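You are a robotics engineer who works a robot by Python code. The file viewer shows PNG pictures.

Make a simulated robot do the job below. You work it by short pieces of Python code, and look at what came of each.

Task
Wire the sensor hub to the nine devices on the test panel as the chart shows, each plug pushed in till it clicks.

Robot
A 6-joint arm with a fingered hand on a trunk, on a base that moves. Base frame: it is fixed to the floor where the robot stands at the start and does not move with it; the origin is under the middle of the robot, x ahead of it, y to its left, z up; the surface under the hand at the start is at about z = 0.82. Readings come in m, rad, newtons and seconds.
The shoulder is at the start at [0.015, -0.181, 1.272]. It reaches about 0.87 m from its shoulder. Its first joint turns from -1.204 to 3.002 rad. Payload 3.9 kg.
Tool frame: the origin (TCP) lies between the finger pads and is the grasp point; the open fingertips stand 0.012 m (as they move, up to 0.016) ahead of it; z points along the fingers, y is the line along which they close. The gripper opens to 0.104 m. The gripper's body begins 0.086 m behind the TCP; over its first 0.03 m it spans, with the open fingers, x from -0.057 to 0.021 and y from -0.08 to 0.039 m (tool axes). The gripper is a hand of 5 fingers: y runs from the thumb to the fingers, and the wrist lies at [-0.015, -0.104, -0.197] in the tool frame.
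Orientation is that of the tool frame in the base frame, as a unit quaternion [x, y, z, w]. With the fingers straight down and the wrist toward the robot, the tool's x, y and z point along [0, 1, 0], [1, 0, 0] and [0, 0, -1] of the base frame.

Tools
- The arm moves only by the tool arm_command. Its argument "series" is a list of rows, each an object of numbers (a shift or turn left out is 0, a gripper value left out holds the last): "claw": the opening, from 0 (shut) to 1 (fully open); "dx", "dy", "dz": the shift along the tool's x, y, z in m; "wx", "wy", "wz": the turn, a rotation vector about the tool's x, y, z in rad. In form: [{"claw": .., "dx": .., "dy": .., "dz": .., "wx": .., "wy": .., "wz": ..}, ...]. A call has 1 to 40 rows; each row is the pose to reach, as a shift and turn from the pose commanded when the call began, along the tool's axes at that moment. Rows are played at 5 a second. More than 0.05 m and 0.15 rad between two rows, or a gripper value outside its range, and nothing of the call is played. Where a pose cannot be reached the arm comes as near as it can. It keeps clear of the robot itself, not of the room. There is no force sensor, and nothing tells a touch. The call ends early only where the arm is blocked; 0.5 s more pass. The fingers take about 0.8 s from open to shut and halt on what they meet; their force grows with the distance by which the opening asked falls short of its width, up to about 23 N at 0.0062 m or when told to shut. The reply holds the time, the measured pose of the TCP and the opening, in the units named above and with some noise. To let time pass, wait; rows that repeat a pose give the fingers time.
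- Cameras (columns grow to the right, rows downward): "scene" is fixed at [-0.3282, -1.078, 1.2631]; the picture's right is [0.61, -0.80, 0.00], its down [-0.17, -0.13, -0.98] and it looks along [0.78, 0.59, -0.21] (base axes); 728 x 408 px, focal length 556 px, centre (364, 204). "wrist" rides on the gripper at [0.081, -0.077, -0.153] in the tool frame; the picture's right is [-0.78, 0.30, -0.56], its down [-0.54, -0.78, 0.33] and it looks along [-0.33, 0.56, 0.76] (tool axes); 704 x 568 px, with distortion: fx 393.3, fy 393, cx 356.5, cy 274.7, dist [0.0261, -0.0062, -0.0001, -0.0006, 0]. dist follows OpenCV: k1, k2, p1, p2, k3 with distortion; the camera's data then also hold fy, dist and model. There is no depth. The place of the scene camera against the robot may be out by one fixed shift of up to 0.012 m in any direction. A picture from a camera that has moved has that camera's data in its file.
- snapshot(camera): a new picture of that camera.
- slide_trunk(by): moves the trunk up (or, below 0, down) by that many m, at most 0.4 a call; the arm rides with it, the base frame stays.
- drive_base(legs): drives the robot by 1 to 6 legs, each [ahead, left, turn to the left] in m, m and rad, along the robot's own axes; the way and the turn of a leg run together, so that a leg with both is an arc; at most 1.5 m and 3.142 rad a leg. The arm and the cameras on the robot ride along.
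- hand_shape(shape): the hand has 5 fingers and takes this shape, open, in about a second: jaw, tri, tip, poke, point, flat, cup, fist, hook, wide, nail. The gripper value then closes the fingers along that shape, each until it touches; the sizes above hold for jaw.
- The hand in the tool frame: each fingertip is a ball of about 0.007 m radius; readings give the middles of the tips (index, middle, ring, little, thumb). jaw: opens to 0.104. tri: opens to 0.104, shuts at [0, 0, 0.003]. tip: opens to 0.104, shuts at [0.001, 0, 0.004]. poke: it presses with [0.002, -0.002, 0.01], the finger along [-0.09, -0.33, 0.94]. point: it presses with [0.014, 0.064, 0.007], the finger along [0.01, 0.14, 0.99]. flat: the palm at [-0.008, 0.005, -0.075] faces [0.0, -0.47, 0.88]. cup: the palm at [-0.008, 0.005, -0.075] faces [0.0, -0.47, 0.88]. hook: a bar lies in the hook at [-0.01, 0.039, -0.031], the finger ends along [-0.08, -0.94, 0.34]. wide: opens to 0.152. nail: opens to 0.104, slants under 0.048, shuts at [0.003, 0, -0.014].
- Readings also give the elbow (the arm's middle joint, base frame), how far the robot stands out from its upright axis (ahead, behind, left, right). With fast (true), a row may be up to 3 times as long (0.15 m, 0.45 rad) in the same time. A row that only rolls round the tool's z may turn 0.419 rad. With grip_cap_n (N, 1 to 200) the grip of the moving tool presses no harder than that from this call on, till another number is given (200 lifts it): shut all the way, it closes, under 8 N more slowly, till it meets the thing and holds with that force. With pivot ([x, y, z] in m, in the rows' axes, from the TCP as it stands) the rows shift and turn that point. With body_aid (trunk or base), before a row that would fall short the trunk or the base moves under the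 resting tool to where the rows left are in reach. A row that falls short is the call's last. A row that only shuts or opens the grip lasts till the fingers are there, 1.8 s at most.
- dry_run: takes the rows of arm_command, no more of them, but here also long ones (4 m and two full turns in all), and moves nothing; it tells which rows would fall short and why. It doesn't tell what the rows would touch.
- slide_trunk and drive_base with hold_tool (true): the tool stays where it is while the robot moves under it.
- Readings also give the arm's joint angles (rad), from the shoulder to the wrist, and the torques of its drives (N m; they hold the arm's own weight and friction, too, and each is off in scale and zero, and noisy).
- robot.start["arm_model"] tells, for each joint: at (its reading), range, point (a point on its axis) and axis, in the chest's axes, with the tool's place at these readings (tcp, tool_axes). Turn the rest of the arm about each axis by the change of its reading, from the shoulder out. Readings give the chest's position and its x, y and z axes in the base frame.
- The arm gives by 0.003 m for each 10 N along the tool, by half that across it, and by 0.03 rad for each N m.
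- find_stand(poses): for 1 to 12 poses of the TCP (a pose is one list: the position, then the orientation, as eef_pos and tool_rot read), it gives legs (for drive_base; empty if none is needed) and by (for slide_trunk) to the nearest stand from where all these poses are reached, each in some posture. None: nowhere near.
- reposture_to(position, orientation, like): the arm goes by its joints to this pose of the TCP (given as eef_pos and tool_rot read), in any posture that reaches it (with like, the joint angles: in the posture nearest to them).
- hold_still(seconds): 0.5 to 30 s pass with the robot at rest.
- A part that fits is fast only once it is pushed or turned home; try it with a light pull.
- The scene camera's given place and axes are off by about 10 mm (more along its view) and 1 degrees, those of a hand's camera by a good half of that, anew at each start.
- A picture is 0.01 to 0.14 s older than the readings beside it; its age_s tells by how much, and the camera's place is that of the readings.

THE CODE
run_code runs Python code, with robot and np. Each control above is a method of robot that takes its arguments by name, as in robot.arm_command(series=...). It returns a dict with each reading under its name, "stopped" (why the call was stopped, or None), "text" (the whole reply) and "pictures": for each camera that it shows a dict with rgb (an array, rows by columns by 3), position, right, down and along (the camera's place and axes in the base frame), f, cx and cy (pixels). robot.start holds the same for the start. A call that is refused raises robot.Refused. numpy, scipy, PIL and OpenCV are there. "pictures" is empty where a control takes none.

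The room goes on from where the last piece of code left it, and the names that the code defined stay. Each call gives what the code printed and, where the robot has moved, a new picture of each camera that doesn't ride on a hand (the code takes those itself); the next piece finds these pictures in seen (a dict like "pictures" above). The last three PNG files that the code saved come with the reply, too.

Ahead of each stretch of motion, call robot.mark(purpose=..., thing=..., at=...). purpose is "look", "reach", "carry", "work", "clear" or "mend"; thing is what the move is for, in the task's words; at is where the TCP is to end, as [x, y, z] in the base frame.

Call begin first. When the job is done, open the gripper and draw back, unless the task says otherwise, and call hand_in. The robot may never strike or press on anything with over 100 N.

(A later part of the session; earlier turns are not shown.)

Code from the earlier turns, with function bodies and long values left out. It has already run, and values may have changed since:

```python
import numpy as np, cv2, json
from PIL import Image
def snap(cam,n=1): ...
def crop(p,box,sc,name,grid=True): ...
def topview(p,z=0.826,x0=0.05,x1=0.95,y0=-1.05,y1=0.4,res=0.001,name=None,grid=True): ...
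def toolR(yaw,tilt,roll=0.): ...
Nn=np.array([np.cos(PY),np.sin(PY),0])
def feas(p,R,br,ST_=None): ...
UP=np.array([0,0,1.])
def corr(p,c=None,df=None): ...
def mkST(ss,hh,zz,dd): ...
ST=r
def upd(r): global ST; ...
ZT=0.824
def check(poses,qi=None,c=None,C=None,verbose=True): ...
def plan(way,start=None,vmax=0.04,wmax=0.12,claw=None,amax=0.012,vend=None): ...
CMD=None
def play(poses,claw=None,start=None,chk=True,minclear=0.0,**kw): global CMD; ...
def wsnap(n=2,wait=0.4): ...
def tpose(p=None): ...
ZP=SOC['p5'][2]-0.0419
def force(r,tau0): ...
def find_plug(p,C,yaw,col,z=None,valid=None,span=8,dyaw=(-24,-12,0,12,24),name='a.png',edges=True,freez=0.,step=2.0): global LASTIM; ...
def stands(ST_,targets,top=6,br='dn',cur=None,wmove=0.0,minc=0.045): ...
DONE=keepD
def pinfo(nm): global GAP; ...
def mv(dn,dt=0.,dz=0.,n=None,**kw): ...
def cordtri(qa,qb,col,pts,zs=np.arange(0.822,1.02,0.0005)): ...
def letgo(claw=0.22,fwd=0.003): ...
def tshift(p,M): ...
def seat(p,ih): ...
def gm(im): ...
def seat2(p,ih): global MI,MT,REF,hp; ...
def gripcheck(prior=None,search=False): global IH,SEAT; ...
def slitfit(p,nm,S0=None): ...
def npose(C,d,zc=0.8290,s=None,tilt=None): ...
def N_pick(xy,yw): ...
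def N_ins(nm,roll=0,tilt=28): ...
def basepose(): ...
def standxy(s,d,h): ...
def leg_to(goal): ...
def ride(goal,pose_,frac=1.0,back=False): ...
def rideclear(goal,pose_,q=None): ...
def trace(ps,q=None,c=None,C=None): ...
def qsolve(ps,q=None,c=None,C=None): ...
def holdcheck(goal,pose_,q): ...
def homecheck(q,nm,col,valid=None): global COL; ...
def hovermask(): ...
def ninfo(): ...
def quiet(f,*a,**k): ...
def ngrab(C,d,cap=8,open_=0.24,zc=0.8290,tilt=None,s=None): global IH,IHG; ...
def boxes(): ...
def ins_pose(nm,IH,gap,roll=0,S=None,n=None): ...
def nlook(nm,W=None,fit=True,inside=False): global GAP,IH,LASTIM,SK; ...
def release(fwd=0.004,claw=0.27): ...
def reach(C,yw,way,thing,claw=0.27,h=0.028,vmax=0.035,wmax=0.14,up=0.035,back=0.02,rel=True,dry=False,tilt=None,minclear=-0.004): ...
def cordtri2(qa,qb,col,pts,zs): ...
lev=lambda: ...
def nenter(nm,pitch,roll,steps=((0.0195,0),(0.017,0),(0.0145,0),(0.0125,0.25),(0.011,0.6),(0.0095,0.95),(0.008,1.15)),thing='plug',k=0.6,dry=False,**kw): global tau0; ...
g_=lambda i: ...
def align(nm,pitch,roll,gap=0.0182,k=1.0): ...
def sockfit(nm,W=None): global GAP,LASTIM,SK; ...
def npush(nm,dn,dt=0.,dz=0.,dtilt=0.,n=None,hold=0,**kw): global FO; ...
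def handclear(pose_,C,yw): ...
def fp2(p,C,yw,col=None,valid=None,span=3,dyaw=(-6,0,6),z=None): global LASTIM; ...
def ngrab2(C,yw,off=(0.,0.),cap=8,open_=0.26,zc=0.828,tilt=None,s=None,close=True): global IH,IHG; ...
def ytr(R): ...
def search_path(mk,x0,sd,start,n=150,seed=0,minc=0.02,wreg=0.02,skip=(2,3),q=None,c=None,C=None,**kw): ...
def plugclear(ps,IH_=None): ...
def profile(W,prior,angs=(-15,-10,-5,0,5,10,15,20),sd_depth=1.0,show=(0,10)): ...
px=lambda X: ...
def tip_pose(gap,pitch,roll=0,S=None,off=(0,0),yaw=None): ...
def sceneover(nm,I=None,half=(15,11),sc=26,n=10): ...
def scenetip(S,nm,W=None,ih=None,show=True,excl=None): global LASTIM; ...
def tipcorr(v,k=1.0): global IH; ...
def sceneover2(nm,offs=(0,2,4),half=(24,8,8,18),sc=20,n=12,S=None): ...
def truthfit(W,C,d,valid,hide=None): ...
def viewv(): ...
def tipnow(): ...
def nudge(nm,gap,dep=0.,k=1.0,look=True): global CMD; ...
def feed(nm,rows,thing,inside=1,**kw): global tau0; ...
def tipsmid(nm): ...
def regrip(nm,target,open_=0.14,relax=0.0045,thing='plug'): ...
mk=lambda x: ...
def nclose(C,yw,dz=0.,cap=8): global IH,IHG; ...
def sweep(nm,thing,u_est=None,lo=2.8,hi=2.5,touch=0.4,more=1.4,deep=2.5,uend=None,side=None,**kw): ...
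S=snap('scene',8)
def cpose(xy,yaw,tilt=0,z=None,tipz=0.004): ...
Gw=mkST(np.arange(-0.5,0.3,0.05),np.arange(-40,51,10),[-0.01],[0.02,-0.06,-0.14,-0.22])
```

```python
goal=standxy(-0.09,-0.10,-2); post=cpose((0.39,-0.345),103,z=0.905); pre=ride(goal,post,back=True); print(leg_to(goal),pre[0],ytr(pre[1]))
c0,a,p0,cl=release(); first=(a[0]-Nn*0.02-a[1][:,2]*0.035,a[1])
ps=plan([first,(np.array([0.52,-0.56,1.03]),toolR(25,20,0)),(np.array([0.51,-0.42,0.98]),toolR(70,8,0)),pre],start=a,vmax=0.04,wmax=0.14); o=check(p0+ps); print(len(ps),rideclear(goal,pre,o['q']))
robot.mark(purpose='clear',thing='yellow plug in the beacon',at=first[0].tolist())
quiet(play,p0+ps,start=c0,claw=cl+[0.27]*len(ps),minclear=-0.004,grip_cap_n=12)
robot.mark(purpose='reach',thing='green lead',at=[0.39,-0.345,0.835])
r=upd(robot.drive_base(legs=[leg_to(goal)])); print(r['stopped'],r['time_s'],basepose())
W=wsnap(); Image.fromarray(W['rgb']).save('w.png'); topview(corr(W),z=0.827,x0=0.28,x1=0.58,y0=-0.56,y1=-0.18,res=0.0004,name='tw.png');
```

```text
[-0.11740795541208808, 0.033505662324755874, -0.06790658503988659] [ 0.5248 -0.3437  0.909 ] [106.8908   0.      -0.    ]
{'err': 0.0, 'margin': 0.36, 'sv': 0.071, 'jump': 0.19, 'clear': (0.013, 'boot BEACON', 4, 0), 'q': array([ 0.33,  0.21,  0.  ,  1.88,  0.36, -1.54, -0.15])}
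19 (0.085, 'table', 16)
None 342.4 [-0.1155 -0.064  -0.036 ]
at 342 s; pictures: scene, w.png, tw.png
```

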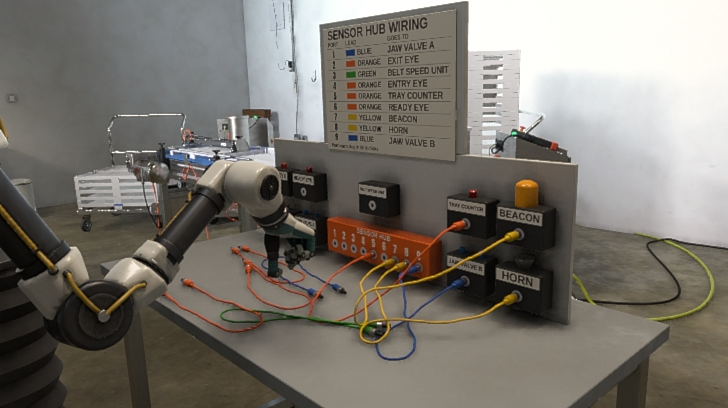

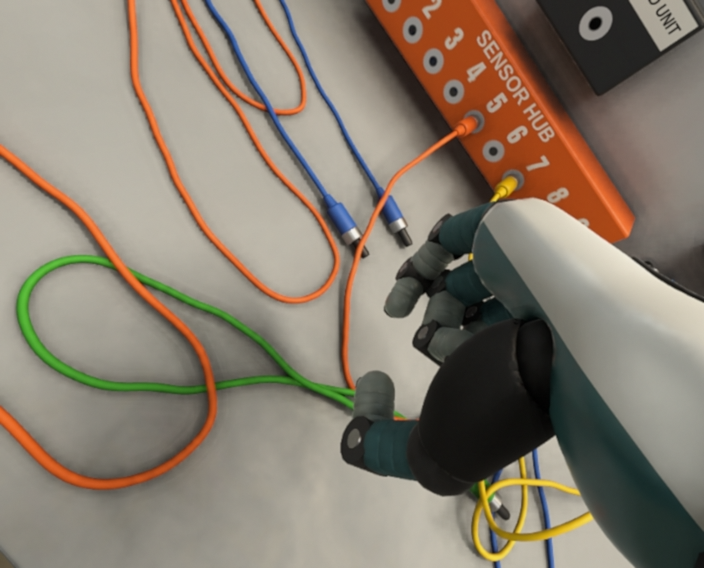

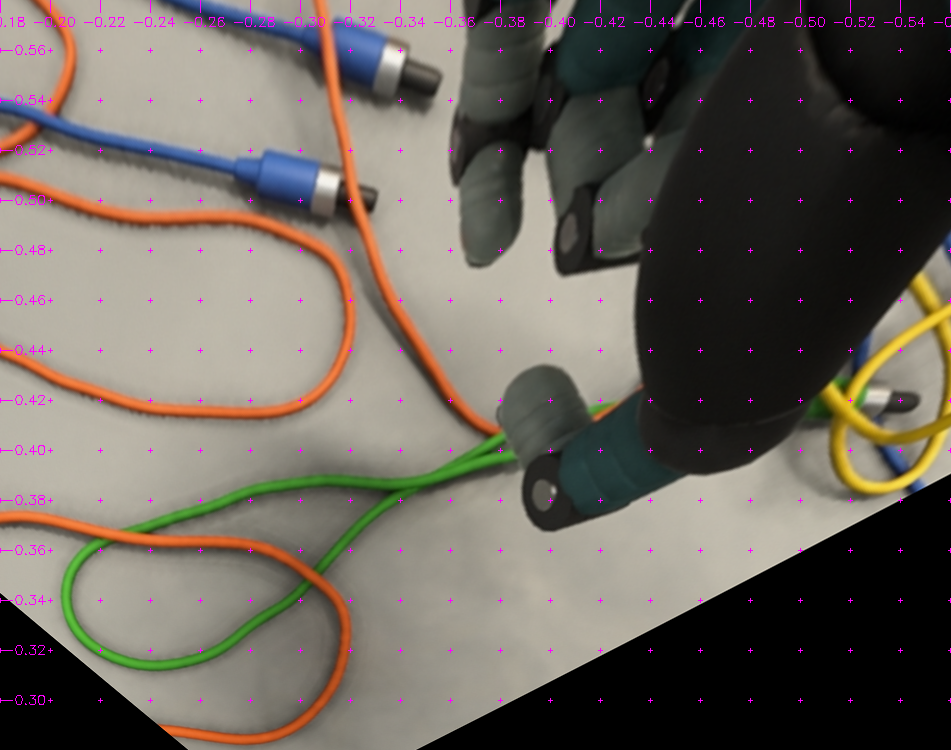

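```python
r=upd(robot.hand_shape(shape='tri')); print(r['fingertips'],r['finger_gap']); W=wsnap(); st=tpose()
gc=cpose((0.3845,-0.345),105,z=0.8305); ps=plan([(gc[0]+UP*0.035,gc[1]),(gc[0]+UP*0.008,gc[1])],start=st,vmax=0.02,amax=0.01,vend=0.006); n=len(ps); print(n)
r=quiet(play,ps,start=st,claw=list(np.maximum(0.22,np.linspace(0.75,-0.1,n))),minclear=-0.014); W=wsnap(wait=0.2); print(r['fingertips'],r['finger_gap']); P,R=tpose(); print((P+np.array(r['fingertips'])@R.T).round(4))
Image.fromarray(W['rgb']).save('w.png')
```

```text
[[0.0084, 0.0575, 0.0032], [-0.0087, 0.0549, 0.0048], [-0.0242, -0.0068, -0.0549], [-0.0376, -0.0081, -0.0621], [0.0009, -0.0569, 0.0016]] 0.0946
6
[[0.0091, 0.0158, 0.0029], [-0.01, 0.0183, 0.0034], [-0.0256, -0.0066, -0.0564], [-0.0355, -0.008, -0.0632], [0.0012, -0.016, 0.0016]] 0.0248
[[ 0.3959 -0.3309  0.8401]
 [ 0.4033 -0.3487  0.8395]
 [ 0.3836 -0.3704  0.8994]
 [ 0.3848 -0.3803  0.9061]
 [ 0.3673 -0.3467  0.8415]]
at 345 s; pictures: scene, w.png
```

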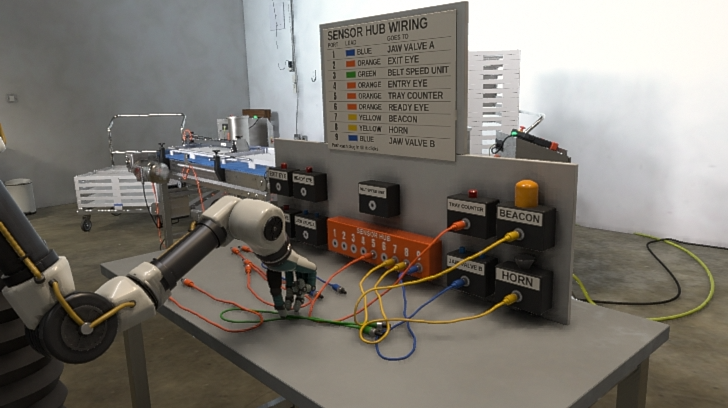

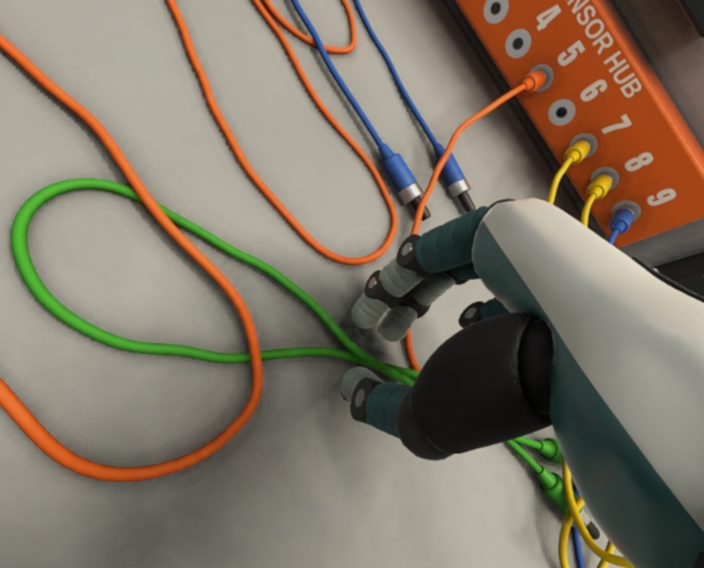

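```python
c0=CMD; sh=np.array([0.002,-0.004,-0.0125]); ps=[(c0[0]+sh*f,c0[1]) for f in (0.5,0.85,1)]
r=quiet(play,ps,start=c0,claw=0.2,minclear=-0.02); r=upd(robot.arm_command(series=[{'claw':0.0}],grip_cap_n=16)); W=wsnap(wait=0.2); P,R=tpose(); print(r['fingertips'],r['finger_gap']); print((P+np.array(r['fingertips'])@R.T).round(4))
crop(W,(270,240,480,420),5,'w.png')
c0=CMD; z0=c0[0][2]
way=[(np.array([0.30,-0.365,z0+0.001]),toolR(112,0)),(np.array([0.262,-0.45,z0+0.001]),toolR(125,0)),(np.array([0.248,-0.57,z0+0.001]),toolR(135,0))]
ps=plan(way,start=c0,vmax=0.022,wmax=0.1,amax=0.008); check(ps); print(len(ps))
```

```text
[[0.0088, 0.0051, 0.005], [-0.0082, 0.0042, 0.0045], [-0.0251, -0.0066, -0.0557], [-0.0364, -0.0075, -0.0612], [0.0001, -0.0113, 0.0049]] 0.0
[[ 0.3879 -0.3387  0.8262]
 [ 0.3914 -0.3554  0.8266]
 [ 0.3855 -0.3747  0.8868]
 [ 0.3876 -0.3858  0.8923]
 [ 0.3743 -0.3514  0.8263]]
{'err': 0.0, 'margin': 0.52, 'sv': 0.06, 'jump': 0.13, 'clear': (0.017, 'table', 9, 0), 'q': array([-0.07,  1.11,  0.  ,  1.49,  1.68, -1.08, -1.07])}
16
at 349 s; pictures: scene, w.png
```

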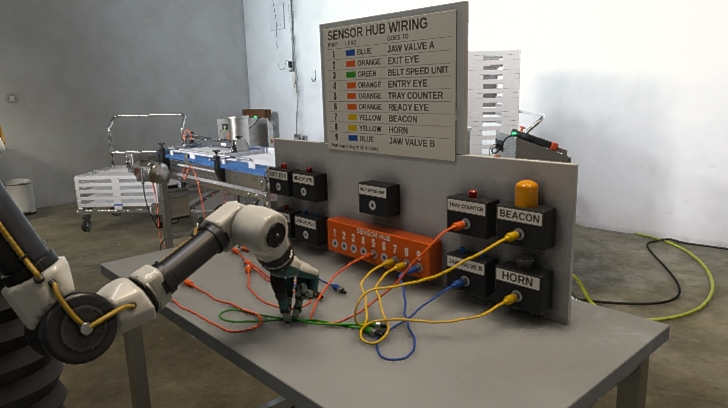

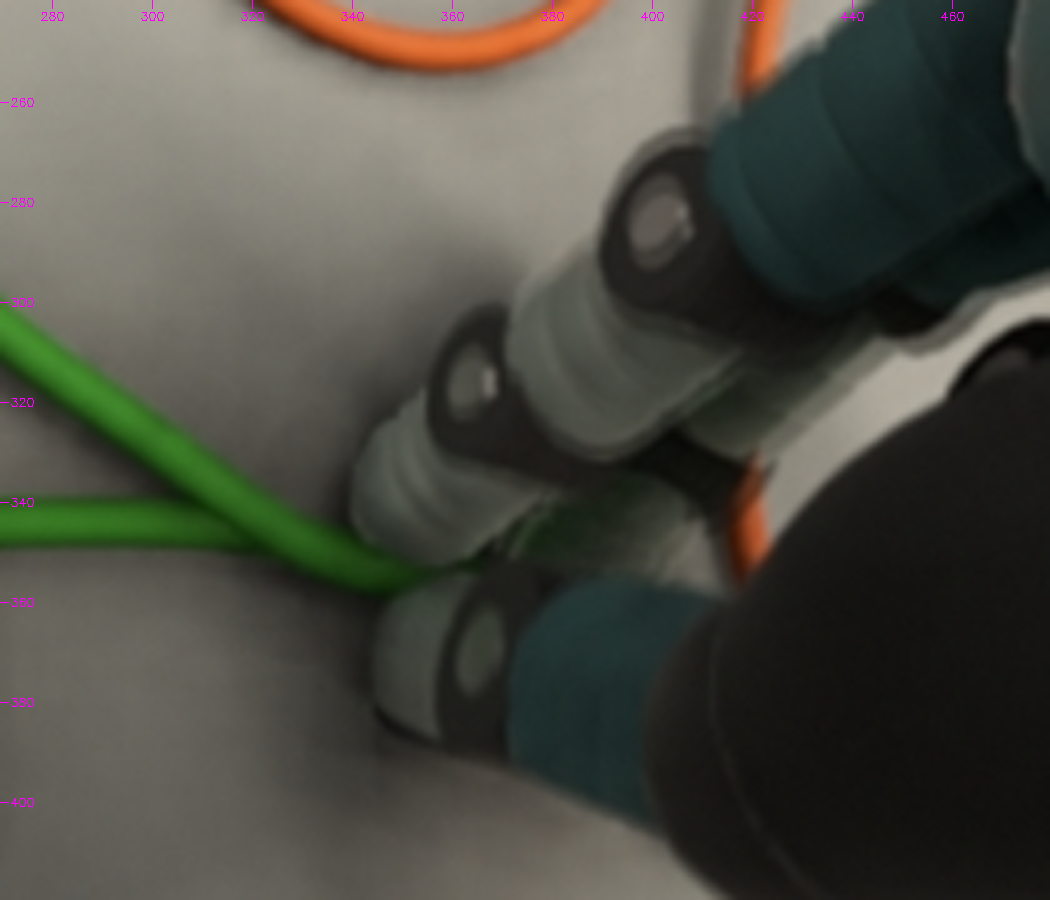

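```python
way=[(np.array([0.36,-0.355,z0+0.0035]),toolR(107,0)),(np.array([0.29,-0.375,z0+0.004]),toolR(112,0)),(np.array([0.26,-0.45,z0+0.004]),toolR(123,0)),(np.array([0.25,-0.535,z0+0.004]),toolR(130,0))]
ps=plan(way,start=c0,vmax=0.022,wmax=0.1,amax=0.008)
robot.mark(purpose='carry',thing='green lead',at=way[-1][0].tolist()); tau0=ST['joint torques']
r=quiet(play,ps,start=c0,claw=0,minclear=-0.02); W=wsnap(wait=0.2); Image.fromarray(W['rgb']).save('w.png'); print(r['fingertips'],force(r,tau0))
S=snap('scene',6); crop(S,(170,270,450,408),5,'s.png');
```

```text
[[0.0084, 0.0024, 0.0042], [-0.0092, 0.0018, 0.0052], [-0.0247, -0.005, -0.0654], [-0.037, -0.007, -0.0692], [0.0013, -0.0081, 0.0041]] [-8.4 -9.9 14.3]
at 352 s; pictures: scene, w.png, s.png
```

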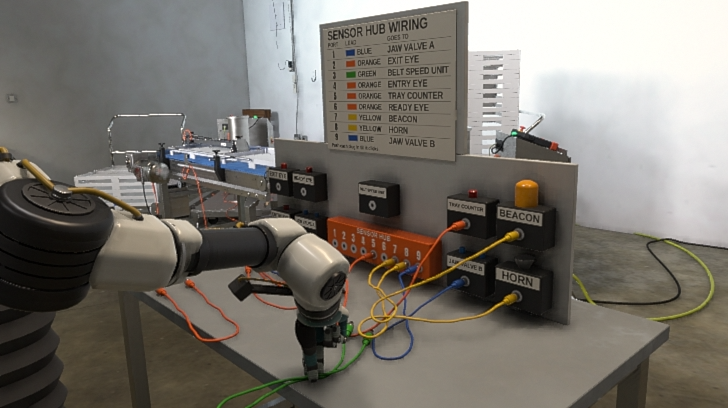

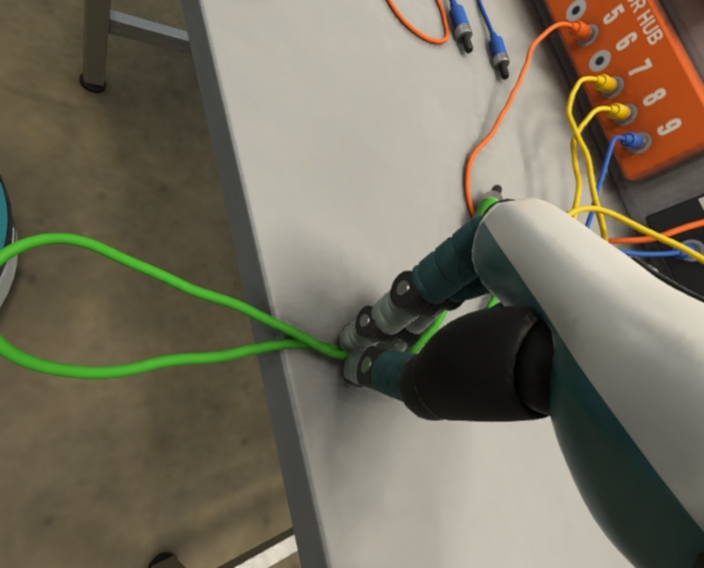

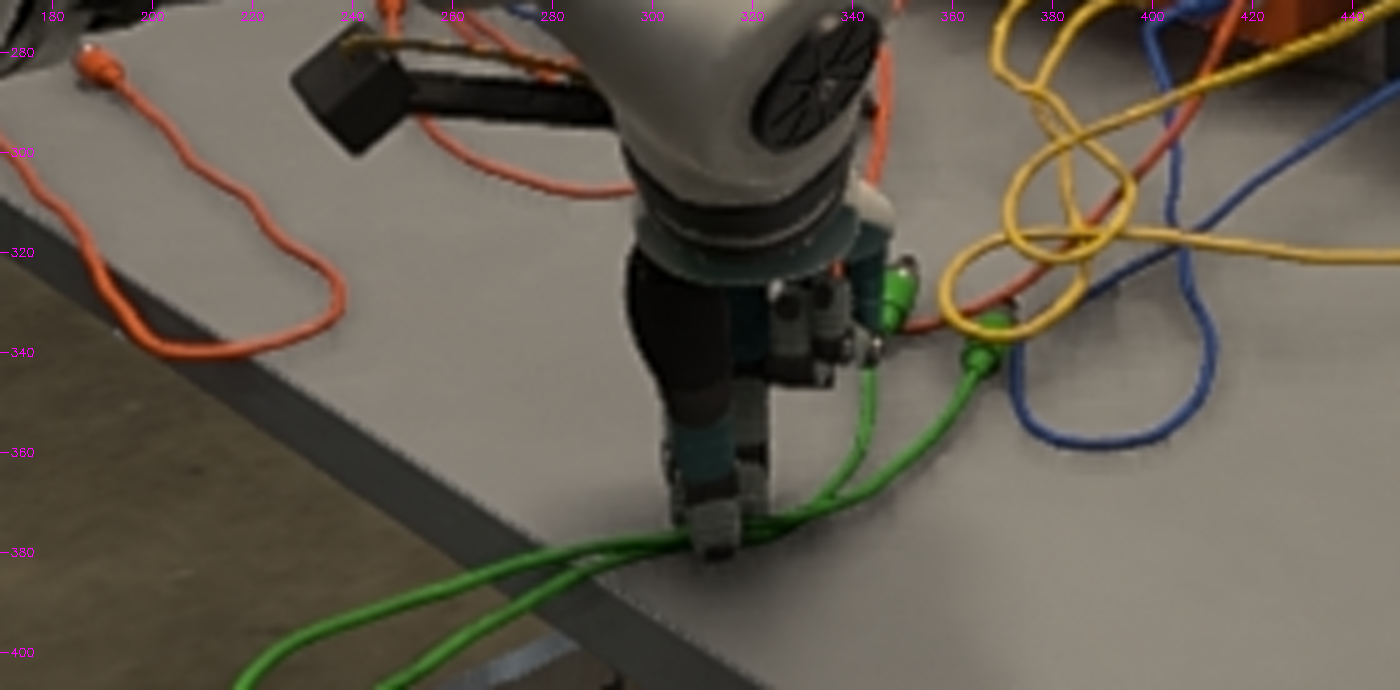

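```python
c0=CMD; way=[(np.array([0.238,-0.588,z0+0.004]),toolR(118,0))]
ps=plan(way,start=c0,vmax=0.016,wmax=0.06,amax=0.008); r=quiet(play,ps,start=c0,claw=0,minclear=-0.02); W=wsnap(wait=0.2); Image.fromarray(W['rgb']).save('w.png')
S=snap('scene',6); crop(S,(170,270,450,408),5,'s.png'); topview(corr(S),x0=0.1,x1=0.6,y0=-0.8,y1=-0.1,res=0.0007,name='tv.png');
```

```text
at 354 s; pictures: scene, w.png, s.png, tv.png
```

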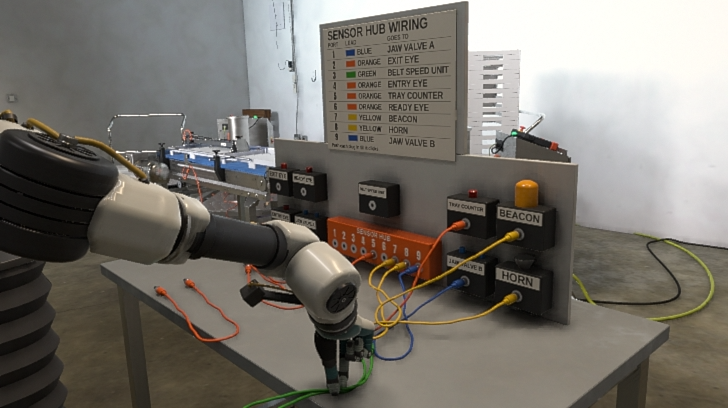

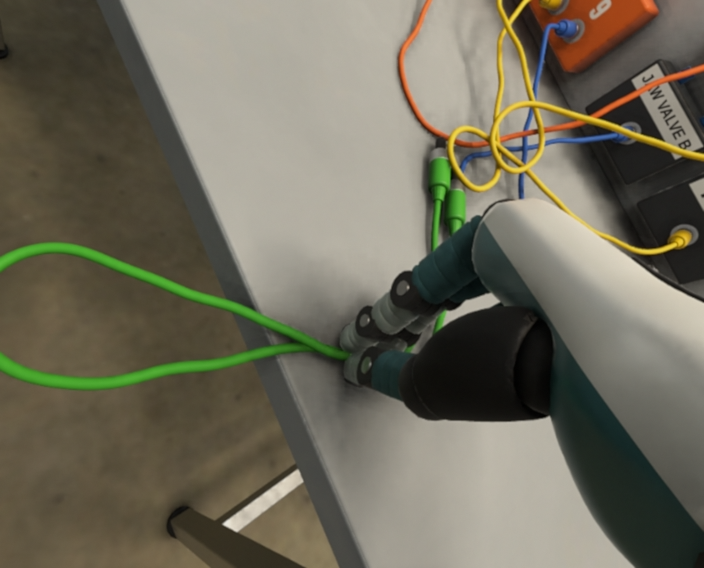

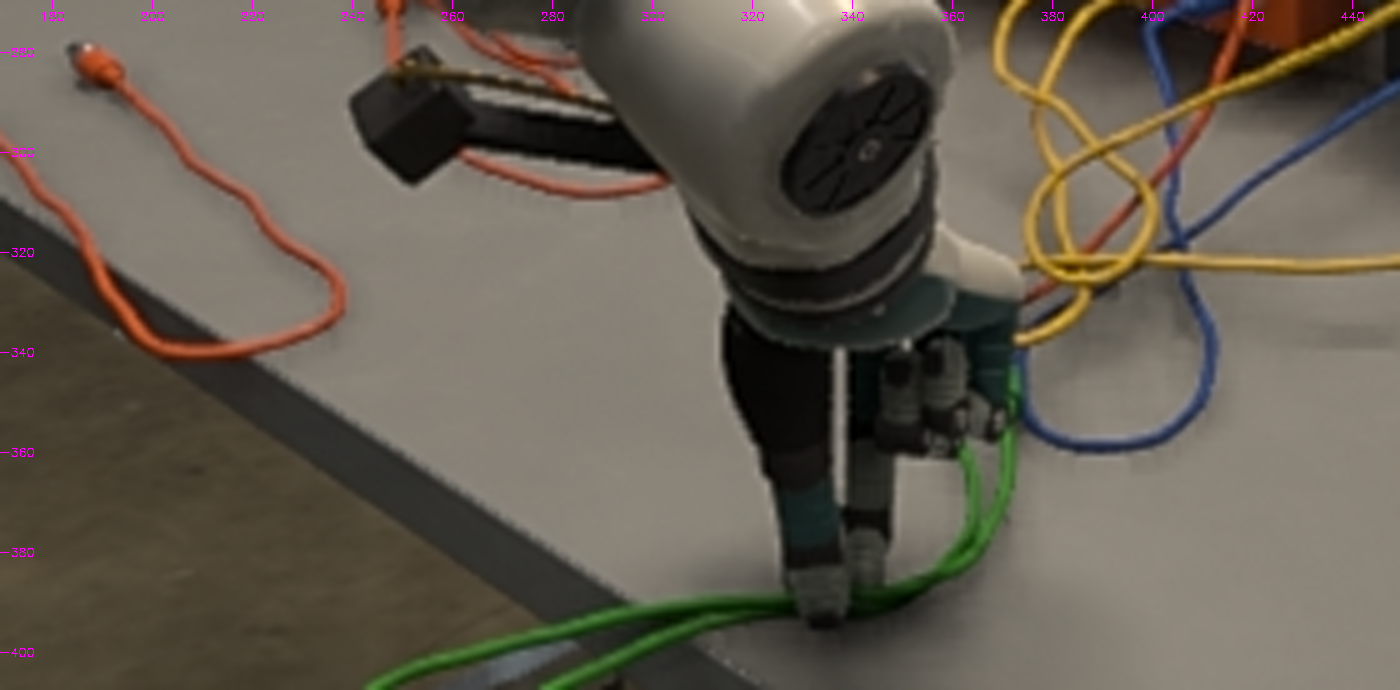

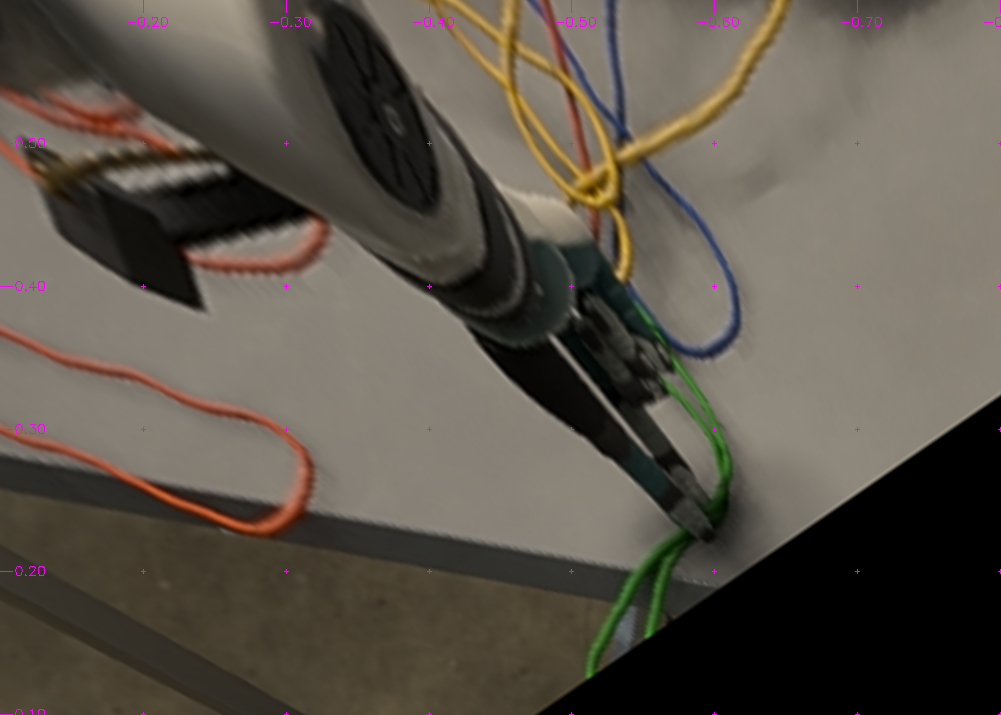

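```python
topview(corr(W),z=0.827,x0=0.2,x1=0.48,y0=-0.66,y1=-0.32,res=0.0004,name='tw.png');
Ga=find_plug(W,np.array([0.38,-0.505,ZP]),35,'green',span=10,name='a.png'); Gb=find_plug(W,np.array([0.38,-0.535,ZP]),30,'green',span=8,name='b.png')
```

```text
plug at [ 0.3856 -0.5176  0.8287] yaw 41.4 shift [  7.1 -14.4] n 99 med 0.30
plug at [ 0.3834 -0.5502  0.8287] yaw 4.9 shift [ 0.7 -6.5] n 64 med 0.52
at 354 s; pictures: tw.png, a.png, b.png
```

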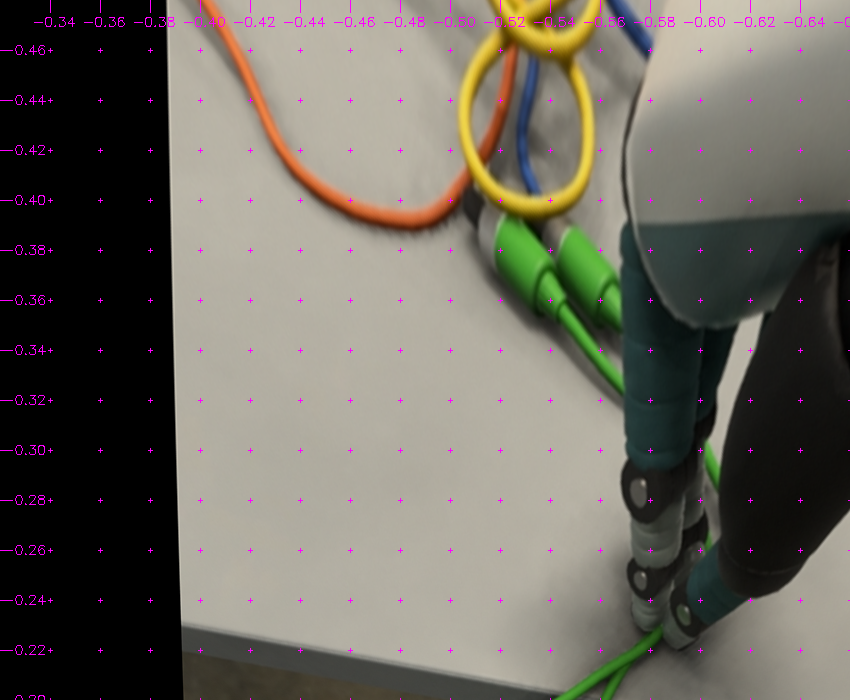

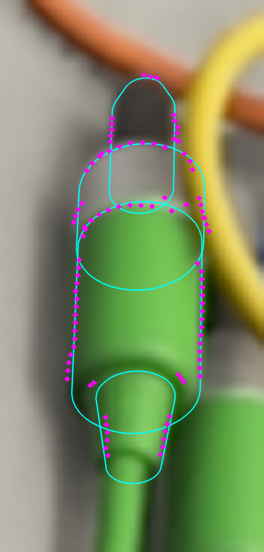

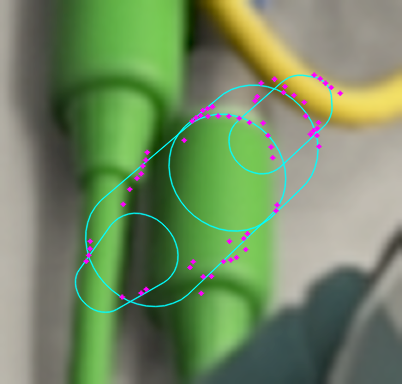

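```python
c0=CMD; gc=cpose((0.322,-0.569),45,z=0.8285)
ps=[(c0[0]+UP*0.0005,c0[1])]+plan([(c0[0]+UP*0.025,c0[1]),(np.array([0.29,-0.575,0.875]),toolR(70,0)),(gc[0]+UP*0.028,gc[1])],start=c0,vmax=0.035,wmax=0.14); check(ps)
robot.mark(purpose='reach',thing='green lead',at=gc[0].tolist())
r=quiet(play,ps,start=c0,claw=0.16,minclear=-0.02); W=wsnap(wait=0.2); Image.fromarray(W['rgb']).save('w.png'); print(r['fingertips'])
S=snap('scene',6); topview(corr(S),x0=0.1,x1=0.6,y0=-0.8,y1=-0.1,res=0.0007,name='tv.png'); topview(corr(W),z=0.825,x0=0.2,x1=0.48,y0=-0.72,y1=-0.38,res=0.0004,name='tw.png');
```

```text
{'err': 0.6698, 'margin': 0.0, 'sv': 0.002, 'jump': 1.61, 'clear': (0.021, 'table', 9, 0), 'q': array([-1.08,  2.11,  0.  ,  1.73,  0.35, -0.57, -3.  ])}
Traceback (most recent call last):
  File "code246", line 4, in <module>
    r=quiet(play,ps,start=c0,claw=0.16,minclear=-0.02); W=wsnap(wait=0.2); Image.fromarray(W['rgb']).save('w.png'); print(r['fingertips'])
  File "code162", line 6, in quiet
    with contextlib.redirect_stdout(buf): return f(*a,**k)
                                                 ~^^^^^^^^
  File "code17", line 37, in play
    if o['err']>0.002 or o['clear'][0]<minclear or o['margin']<0.03 or o['jump']>0.6: print('NOT PLAYED',o); raise RuntimeError('path')
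                                                                                                             ^^^^^^^^^^^^^^^^^^^^^^^^^^
RuntimeError: path
at 354 s; pictures: none, as the robot has not moved
```

```python
print(ST['joint angles']); trace(ps)
Gc=mkST([-0.09],[-2],[-0.01],[-0.10])
for xy,yw in (((0.322,-0.569),45),((0.285,-0.47),60),((0.322,-0.569),60),((0.322,-0.569),80)):
    for br in ('dn','up'): print(xy,yw,br,feas(*cpose(xy,yw,z=0.8285),br,Gc))
```

```text
[-0.374, 1.339, 0.0, 1.632, 1.768, -0.648, -0.75]
0 [ 0.238 -0.588  0.834] e 0.0000 [-0.32  1.29  0.    1.61  1.73 -0.7  -0.76] (0.021, 'table', 9)
1 [ 0.238 -0.588  0.846] e 0.0001 [-0.37  1.36  0.    1.63  1.8  -0.65 -0.76] (0.033, 'table', 9)
2 [ 0.241 -0.587  0.86 ] e 0.0001 [-0.5   1.52  0.    1.67  1.95 -0.5  -0.73] (0.047, 'table', 9)
3 [ 0.249 -0.585  0.862] e 0.0001 [-0.73  1.79  0.    1.68  2.33 -0.2  -0.79] (0.049, 'table', 9)
4 [ 0.257 -0.583  0.865] e 0.0244 [-0.84  1.96  0.    1.61  2.86 -0.11 -1.15] (0.051, 'table', 9)
5 [ 0.266 -0.581  0.868] e 0.1173 [-0.88  2.04  0.    1.58  2.86 -0.04 -1.25] (0.057, 'table', 9)
6 [ 0.274 -0.579  0.87 ] e 0.2678 [-0.94  2.17  0.    1.49  2.86 -0.04 -1.49] (0.075, 'table', 9)
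7 [ 0.283 -0.577  0.873] e 0.3704 [-1.    2.28  0.    1.39  2.86 -0.06 -1.58] (0.09, 'table', 9)
8 [ 0.292 -0.575  0.873] e 0.4376 [-1.06  2.36  0.    1.3   2.86 -0.06 -1.59] (0.102, 'table', 9)
9 [ 0.302 -0.573  0.87 ] e 0.5078 [-1.11  2.42  0.    1.24  2.86 -0.03 -1.44] (0.106, 'table', 9)
10 [ 0.312 -0.571  0.865] e 0.6698 [-0.92  1.98  0.    1.62  1.25 -0.19 -3.  ] (0.07, 'table', 10)
11 [ 0.319 -0.57   0.862] e 0.2728 [-1.06  2.07  0.    1.73  0.31 -0.55 -3.  ] (0.056, 'table', 4)
12 [ 0.322 -0.569  0.86 ] e 0.2579 [-1.08  2.11  0.    1.73  0.35 -0.57 -3.  ] (0.054, 'table', 4)
(0.322, -0.569) 45 dn (array([0.7649]), array([[ 0.0958,  0.5833,  0.    ,  1.6363,  0.1271, -1.2423,  0.8376]]))
(0.322, -0.569) 45 up (array([-1.]), array([[0., 0., 0., 0., 0., 0., 0.]]))
(0.285, -0.47) 60 dn (array([0.5622]), array([[-0.094 ,  0.4766,  0.    ,  1.9511,  0.094 , -1.2757,  0.682 ]]))
(0.285, -0.47) 60 up (array([-1.]), array([[0., 0., 0., 0., 0., 0., 0.]]))
(0.322, -0.569) 60 dn (array([0.8369]), array([[ 0.0388,  0.6807,  0.    ,  1.6618,  0.334 , -1.1081,  0.6174]]))
(0.322, -0.569) 60 up (array([-1.]), array([[0., 0., 0., 0., 0., 0., 0.]]))
(0.322, -0.569) 80 dn (array([0.7487]), array([[ 0.008 ,  0.7993,  0.    ,  1.6444,  0.6674, -0.9712,  0.2338]]))
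(0.322, -0.569) 80 up (array([-1.]), array([[0., 0., 0., 0., 0., 0., 0.]]))
at 354 s; pictures: none, as the robot has not moved
```

```python
mk=lambda x:[(c0[0]+np.array([x[0],x[1],0.010]),toolR(x[2],x[3],x[4])),(np.array([x[5],x[6],x[7]]),toolR(x[8],x[9],x[10])),(gc[0]+UP*0.028,gc[1])]
ps,x=search_path(mk,[0.003,0.002,110,3,-3, 0.28,-0.565,0.852,80,5,-4],[.002,.002,3,2,2,.01,.01,.003,6,3,3],c0,n=120,minc=0.0,vmax=0.035,wmax=0.13); trace(ps)
```

```text
cost 0.88 [  0.006   0.001 114.203   4.524  -0.377   0.288  -0.572   0.85   83.412   4.836  -1.603] 13 rows
{'err': 0.0001, 'margin': 0.69, 'sv': 0.043, 'jump': 0.25, 'clear': (0.025, 'table', 9, 0), 'q': array([ 0.11,  0.63,  0.  ,  1.7 ,  0.16, -1.31,  0.84])}
0 [ 0.24  -0.588  0.838] e 0.0000 [-0.3   1.28  0.    1.59  1.74 -0.73 -0.73] (0.025, 'table', 9)
1 [ 0.246 -0.587  0.844] e 0.0000 [-0.27  1.27  0.    1.58  1.74 -0.75 -0.66] (0.031, 'table', 9)
2 [ 0.255 -0.583  0.846] e 0.0000 [-0.3   1.27  0.    1.64  1.6  -0.67 -0.44] (0.033, 'table', 9)
3 [ 0.265 -0.58   0.847] e 0.0000 [-0.31  1.24  0.    1.68  1.4  -0.63 -0.18] (0.035, 'table', 9)
4 [ 0.275 -0.577  0.848] e 0.0000 [-0.29  1.18  0.    1.72  1.19 -0.64  0.06] (0.036, 'table', 9)
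5 [ 0.284 -0.574  0.85 ] e 0.0000 [-0.26  1.11  0.    1.74  0.98 -0.7   0.27] (0.038, 'table', 9)
6 [ 0.292 -0.572  0.852] e 0.0000 [-0.22  1.03  0.    1.76  0.81 -0.78  0.44] (0.039, 'table', 9)
7 [ 0.298 -0.571  0.853] e 0.0001 [-0.16  0.96  0.    1.77  0.66 -0.89  0.56] (0.041, 'table', 9)
8 [ 0.304 -0.571  0.855] e 0.0000 [-0.1   0.87  0.    1.77  0.52 -1.    0.66] (0.042, 'table', 9)
9 [ 0.31  -0.57   0.857] e 0.0000 [-0.03  0.79  0.    1.76  0.4  -1.12  0.73] (0.044, 'table', 9)
10 [ 0.316 -0.57   0.859] e 0.0000 [ 0.03  0.71  0.    1.73  0.28 -1.22  0.79] (0.046, 'table', 9)
11 [ 0.32  -0.569  0.86 ] e 0.0000 [ 0.08  0.65  0.    1.71  0.2  -1.28  0.83] (0.047, 'table', 9)
12 [ 0.322 -0.569  0.86 ] e 0.0000 [ 0.11  0.63  0.    1.7   0.16 -1.31  0.84] (0.048, 'table', 9)
at 354 s; pictures: none, as the robot has not moved
```

```python
robot.mark(purpose='reach',thing='green lead',at=gc[0].tolist())
r=quiet(play,[c0]+ps,start=c0,claw=0.16,minclear=-0.02); W=wsnap(wait=0.2); Image.fromarray(W['rgb']).save('w.png'); print(r['fingertips'],r['joint angles'])
S=snap('scene',6); topview(corr(S),x0=0.1,x1=0.6,y0=-0.8,y1=-0.1,res=0.0007,name='tv.png'); topview(corr(W),z=0.825,x0=0.2,x1=0.48,y0=-0.72,y1=-0.38,res=0.0004,name='tw.png');
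```

```text
[[0.0077, 0.0144, 0.0029], [-0.0086, 0.0127, 0.004], [-0.0253, -0.0067, -0.0557], [-0.0363, -0.0074, -0.0632], [-0.001, -0.0137, 0.0034]] [0.082, 0.644, 0.0, 1.733, 0.169, -1.325, 0.867]
at 358 s; pictures: scene, w.png, tv.png, tw.png
```

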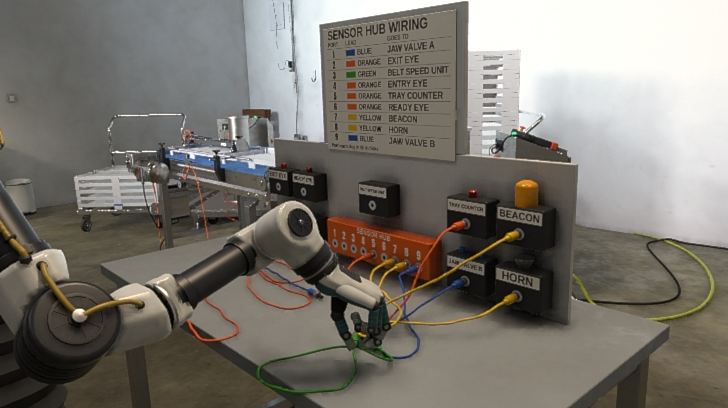

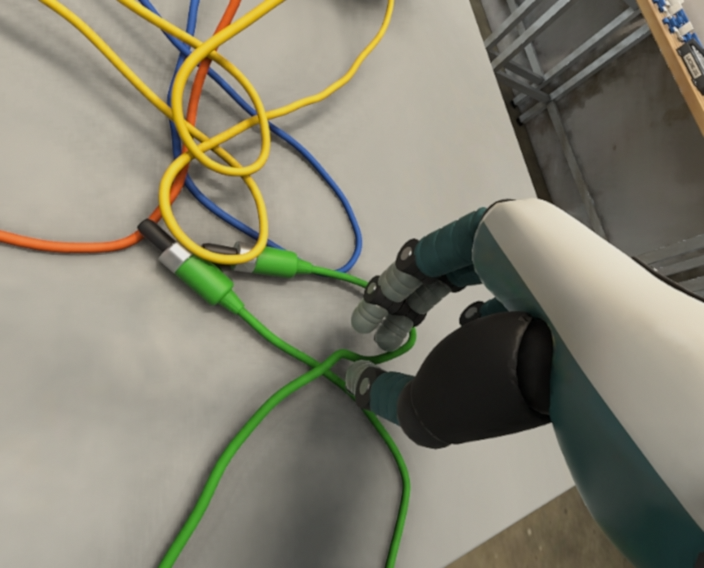

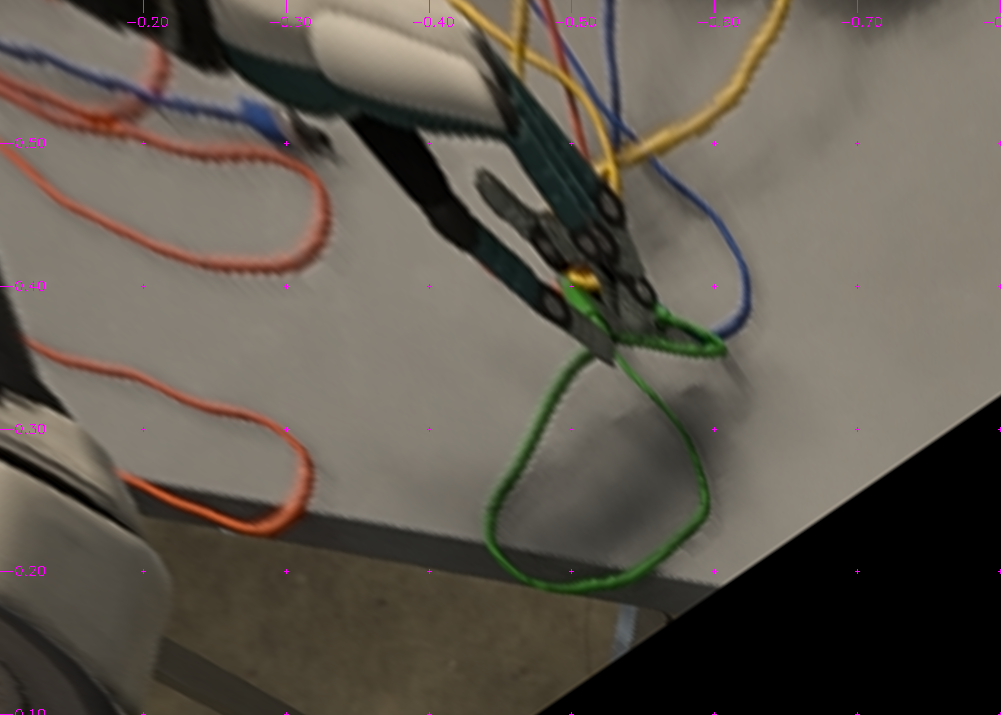

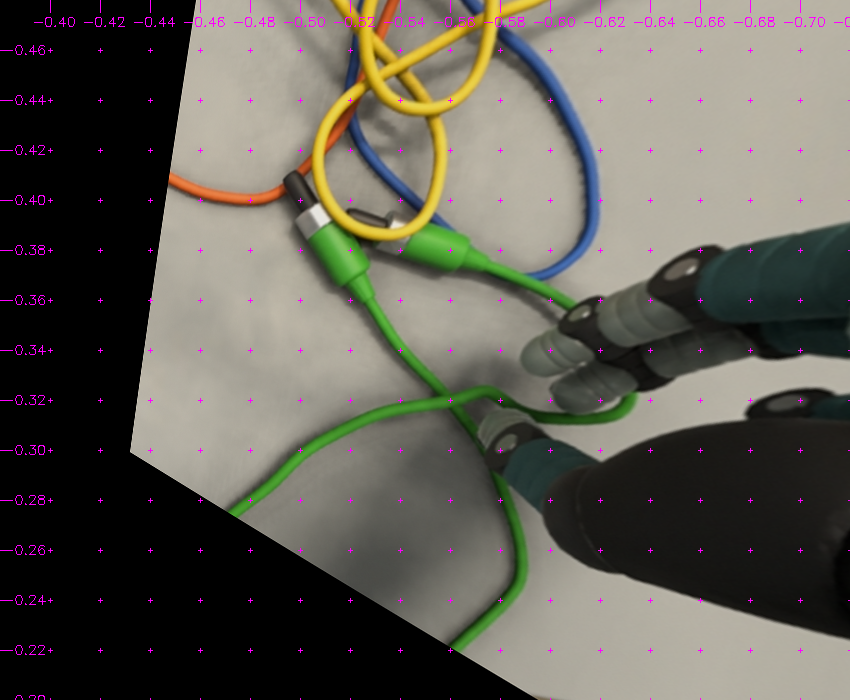

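```python
S=snap('scene',8); crop(S,(310,290,430,390),9,'s.png'); crop(W,(270,240,480,420),5,'w.png');
```

```text
at 358 s; pictures: s.png, w.png
```

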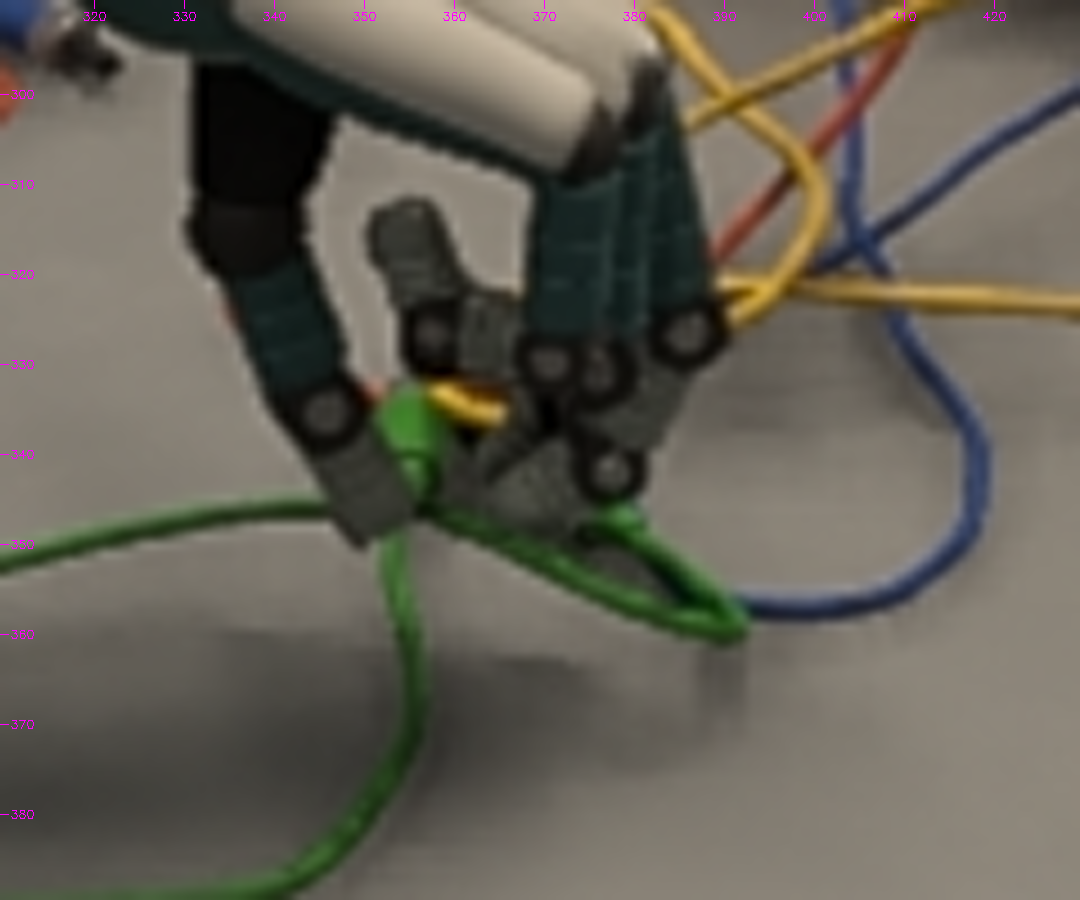

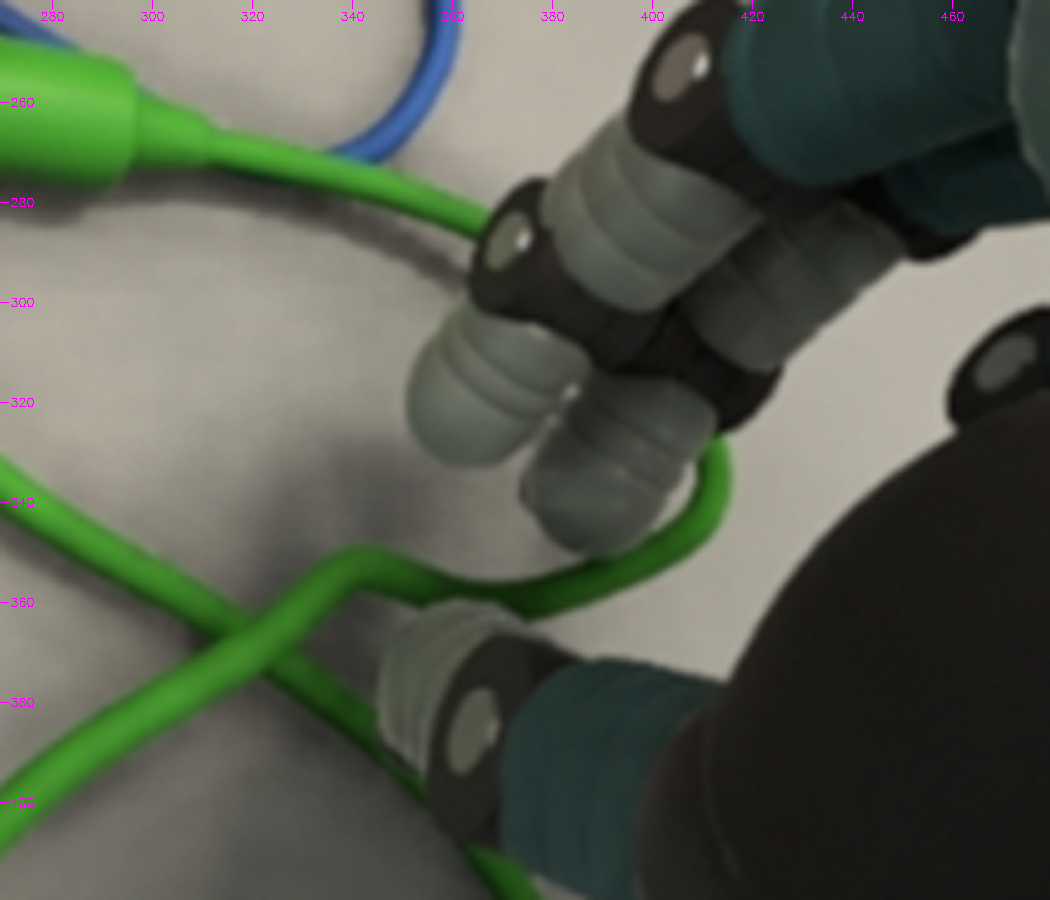

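```python
c0=CMD; e=cpose((0.262,-0.665),85,tilt=4,z=0.836)
ps=plan([(np.array([0.29,-0.62,0.852]),toolR(65,2)),e],start=c0,vmax=0.02,wmax=0.1,amax=0.008); check(ps); print(len(ps))
robot.mark(purpose='carry',thing='green lead',at=e[0].tolist())
r=upd(robot.arm_command(series=[{'claw':0.0}],grip_cap_n=14))
r=quiet(play,ps,start=c0,claw=0,minclear=-0.02); W=wsnap(wait=0.2); Image.fromarray(W['rgb']).save('w.png')
S=snap('scene',6); crop(S,(250,290,450,408),6,'s.png'); topview(corr(W),z=0.825,x0=0.18,x1=0.48,y0=-0.76,y1=-0.42,res=0.0004,name='tw.png');
```

```text
{'err': 0.0001, 'margin': 0.73, 'sv': 0.05, 'jump': 0.22, 'clear': (0.027, 'table', 9, 8), 'q': array([-0.21,  1.19,  0.  ,  1.46,  1.36, -0.66, -0.12])}
9
at 362 s; pictures: scene, w.png, s.png, tw.png
```

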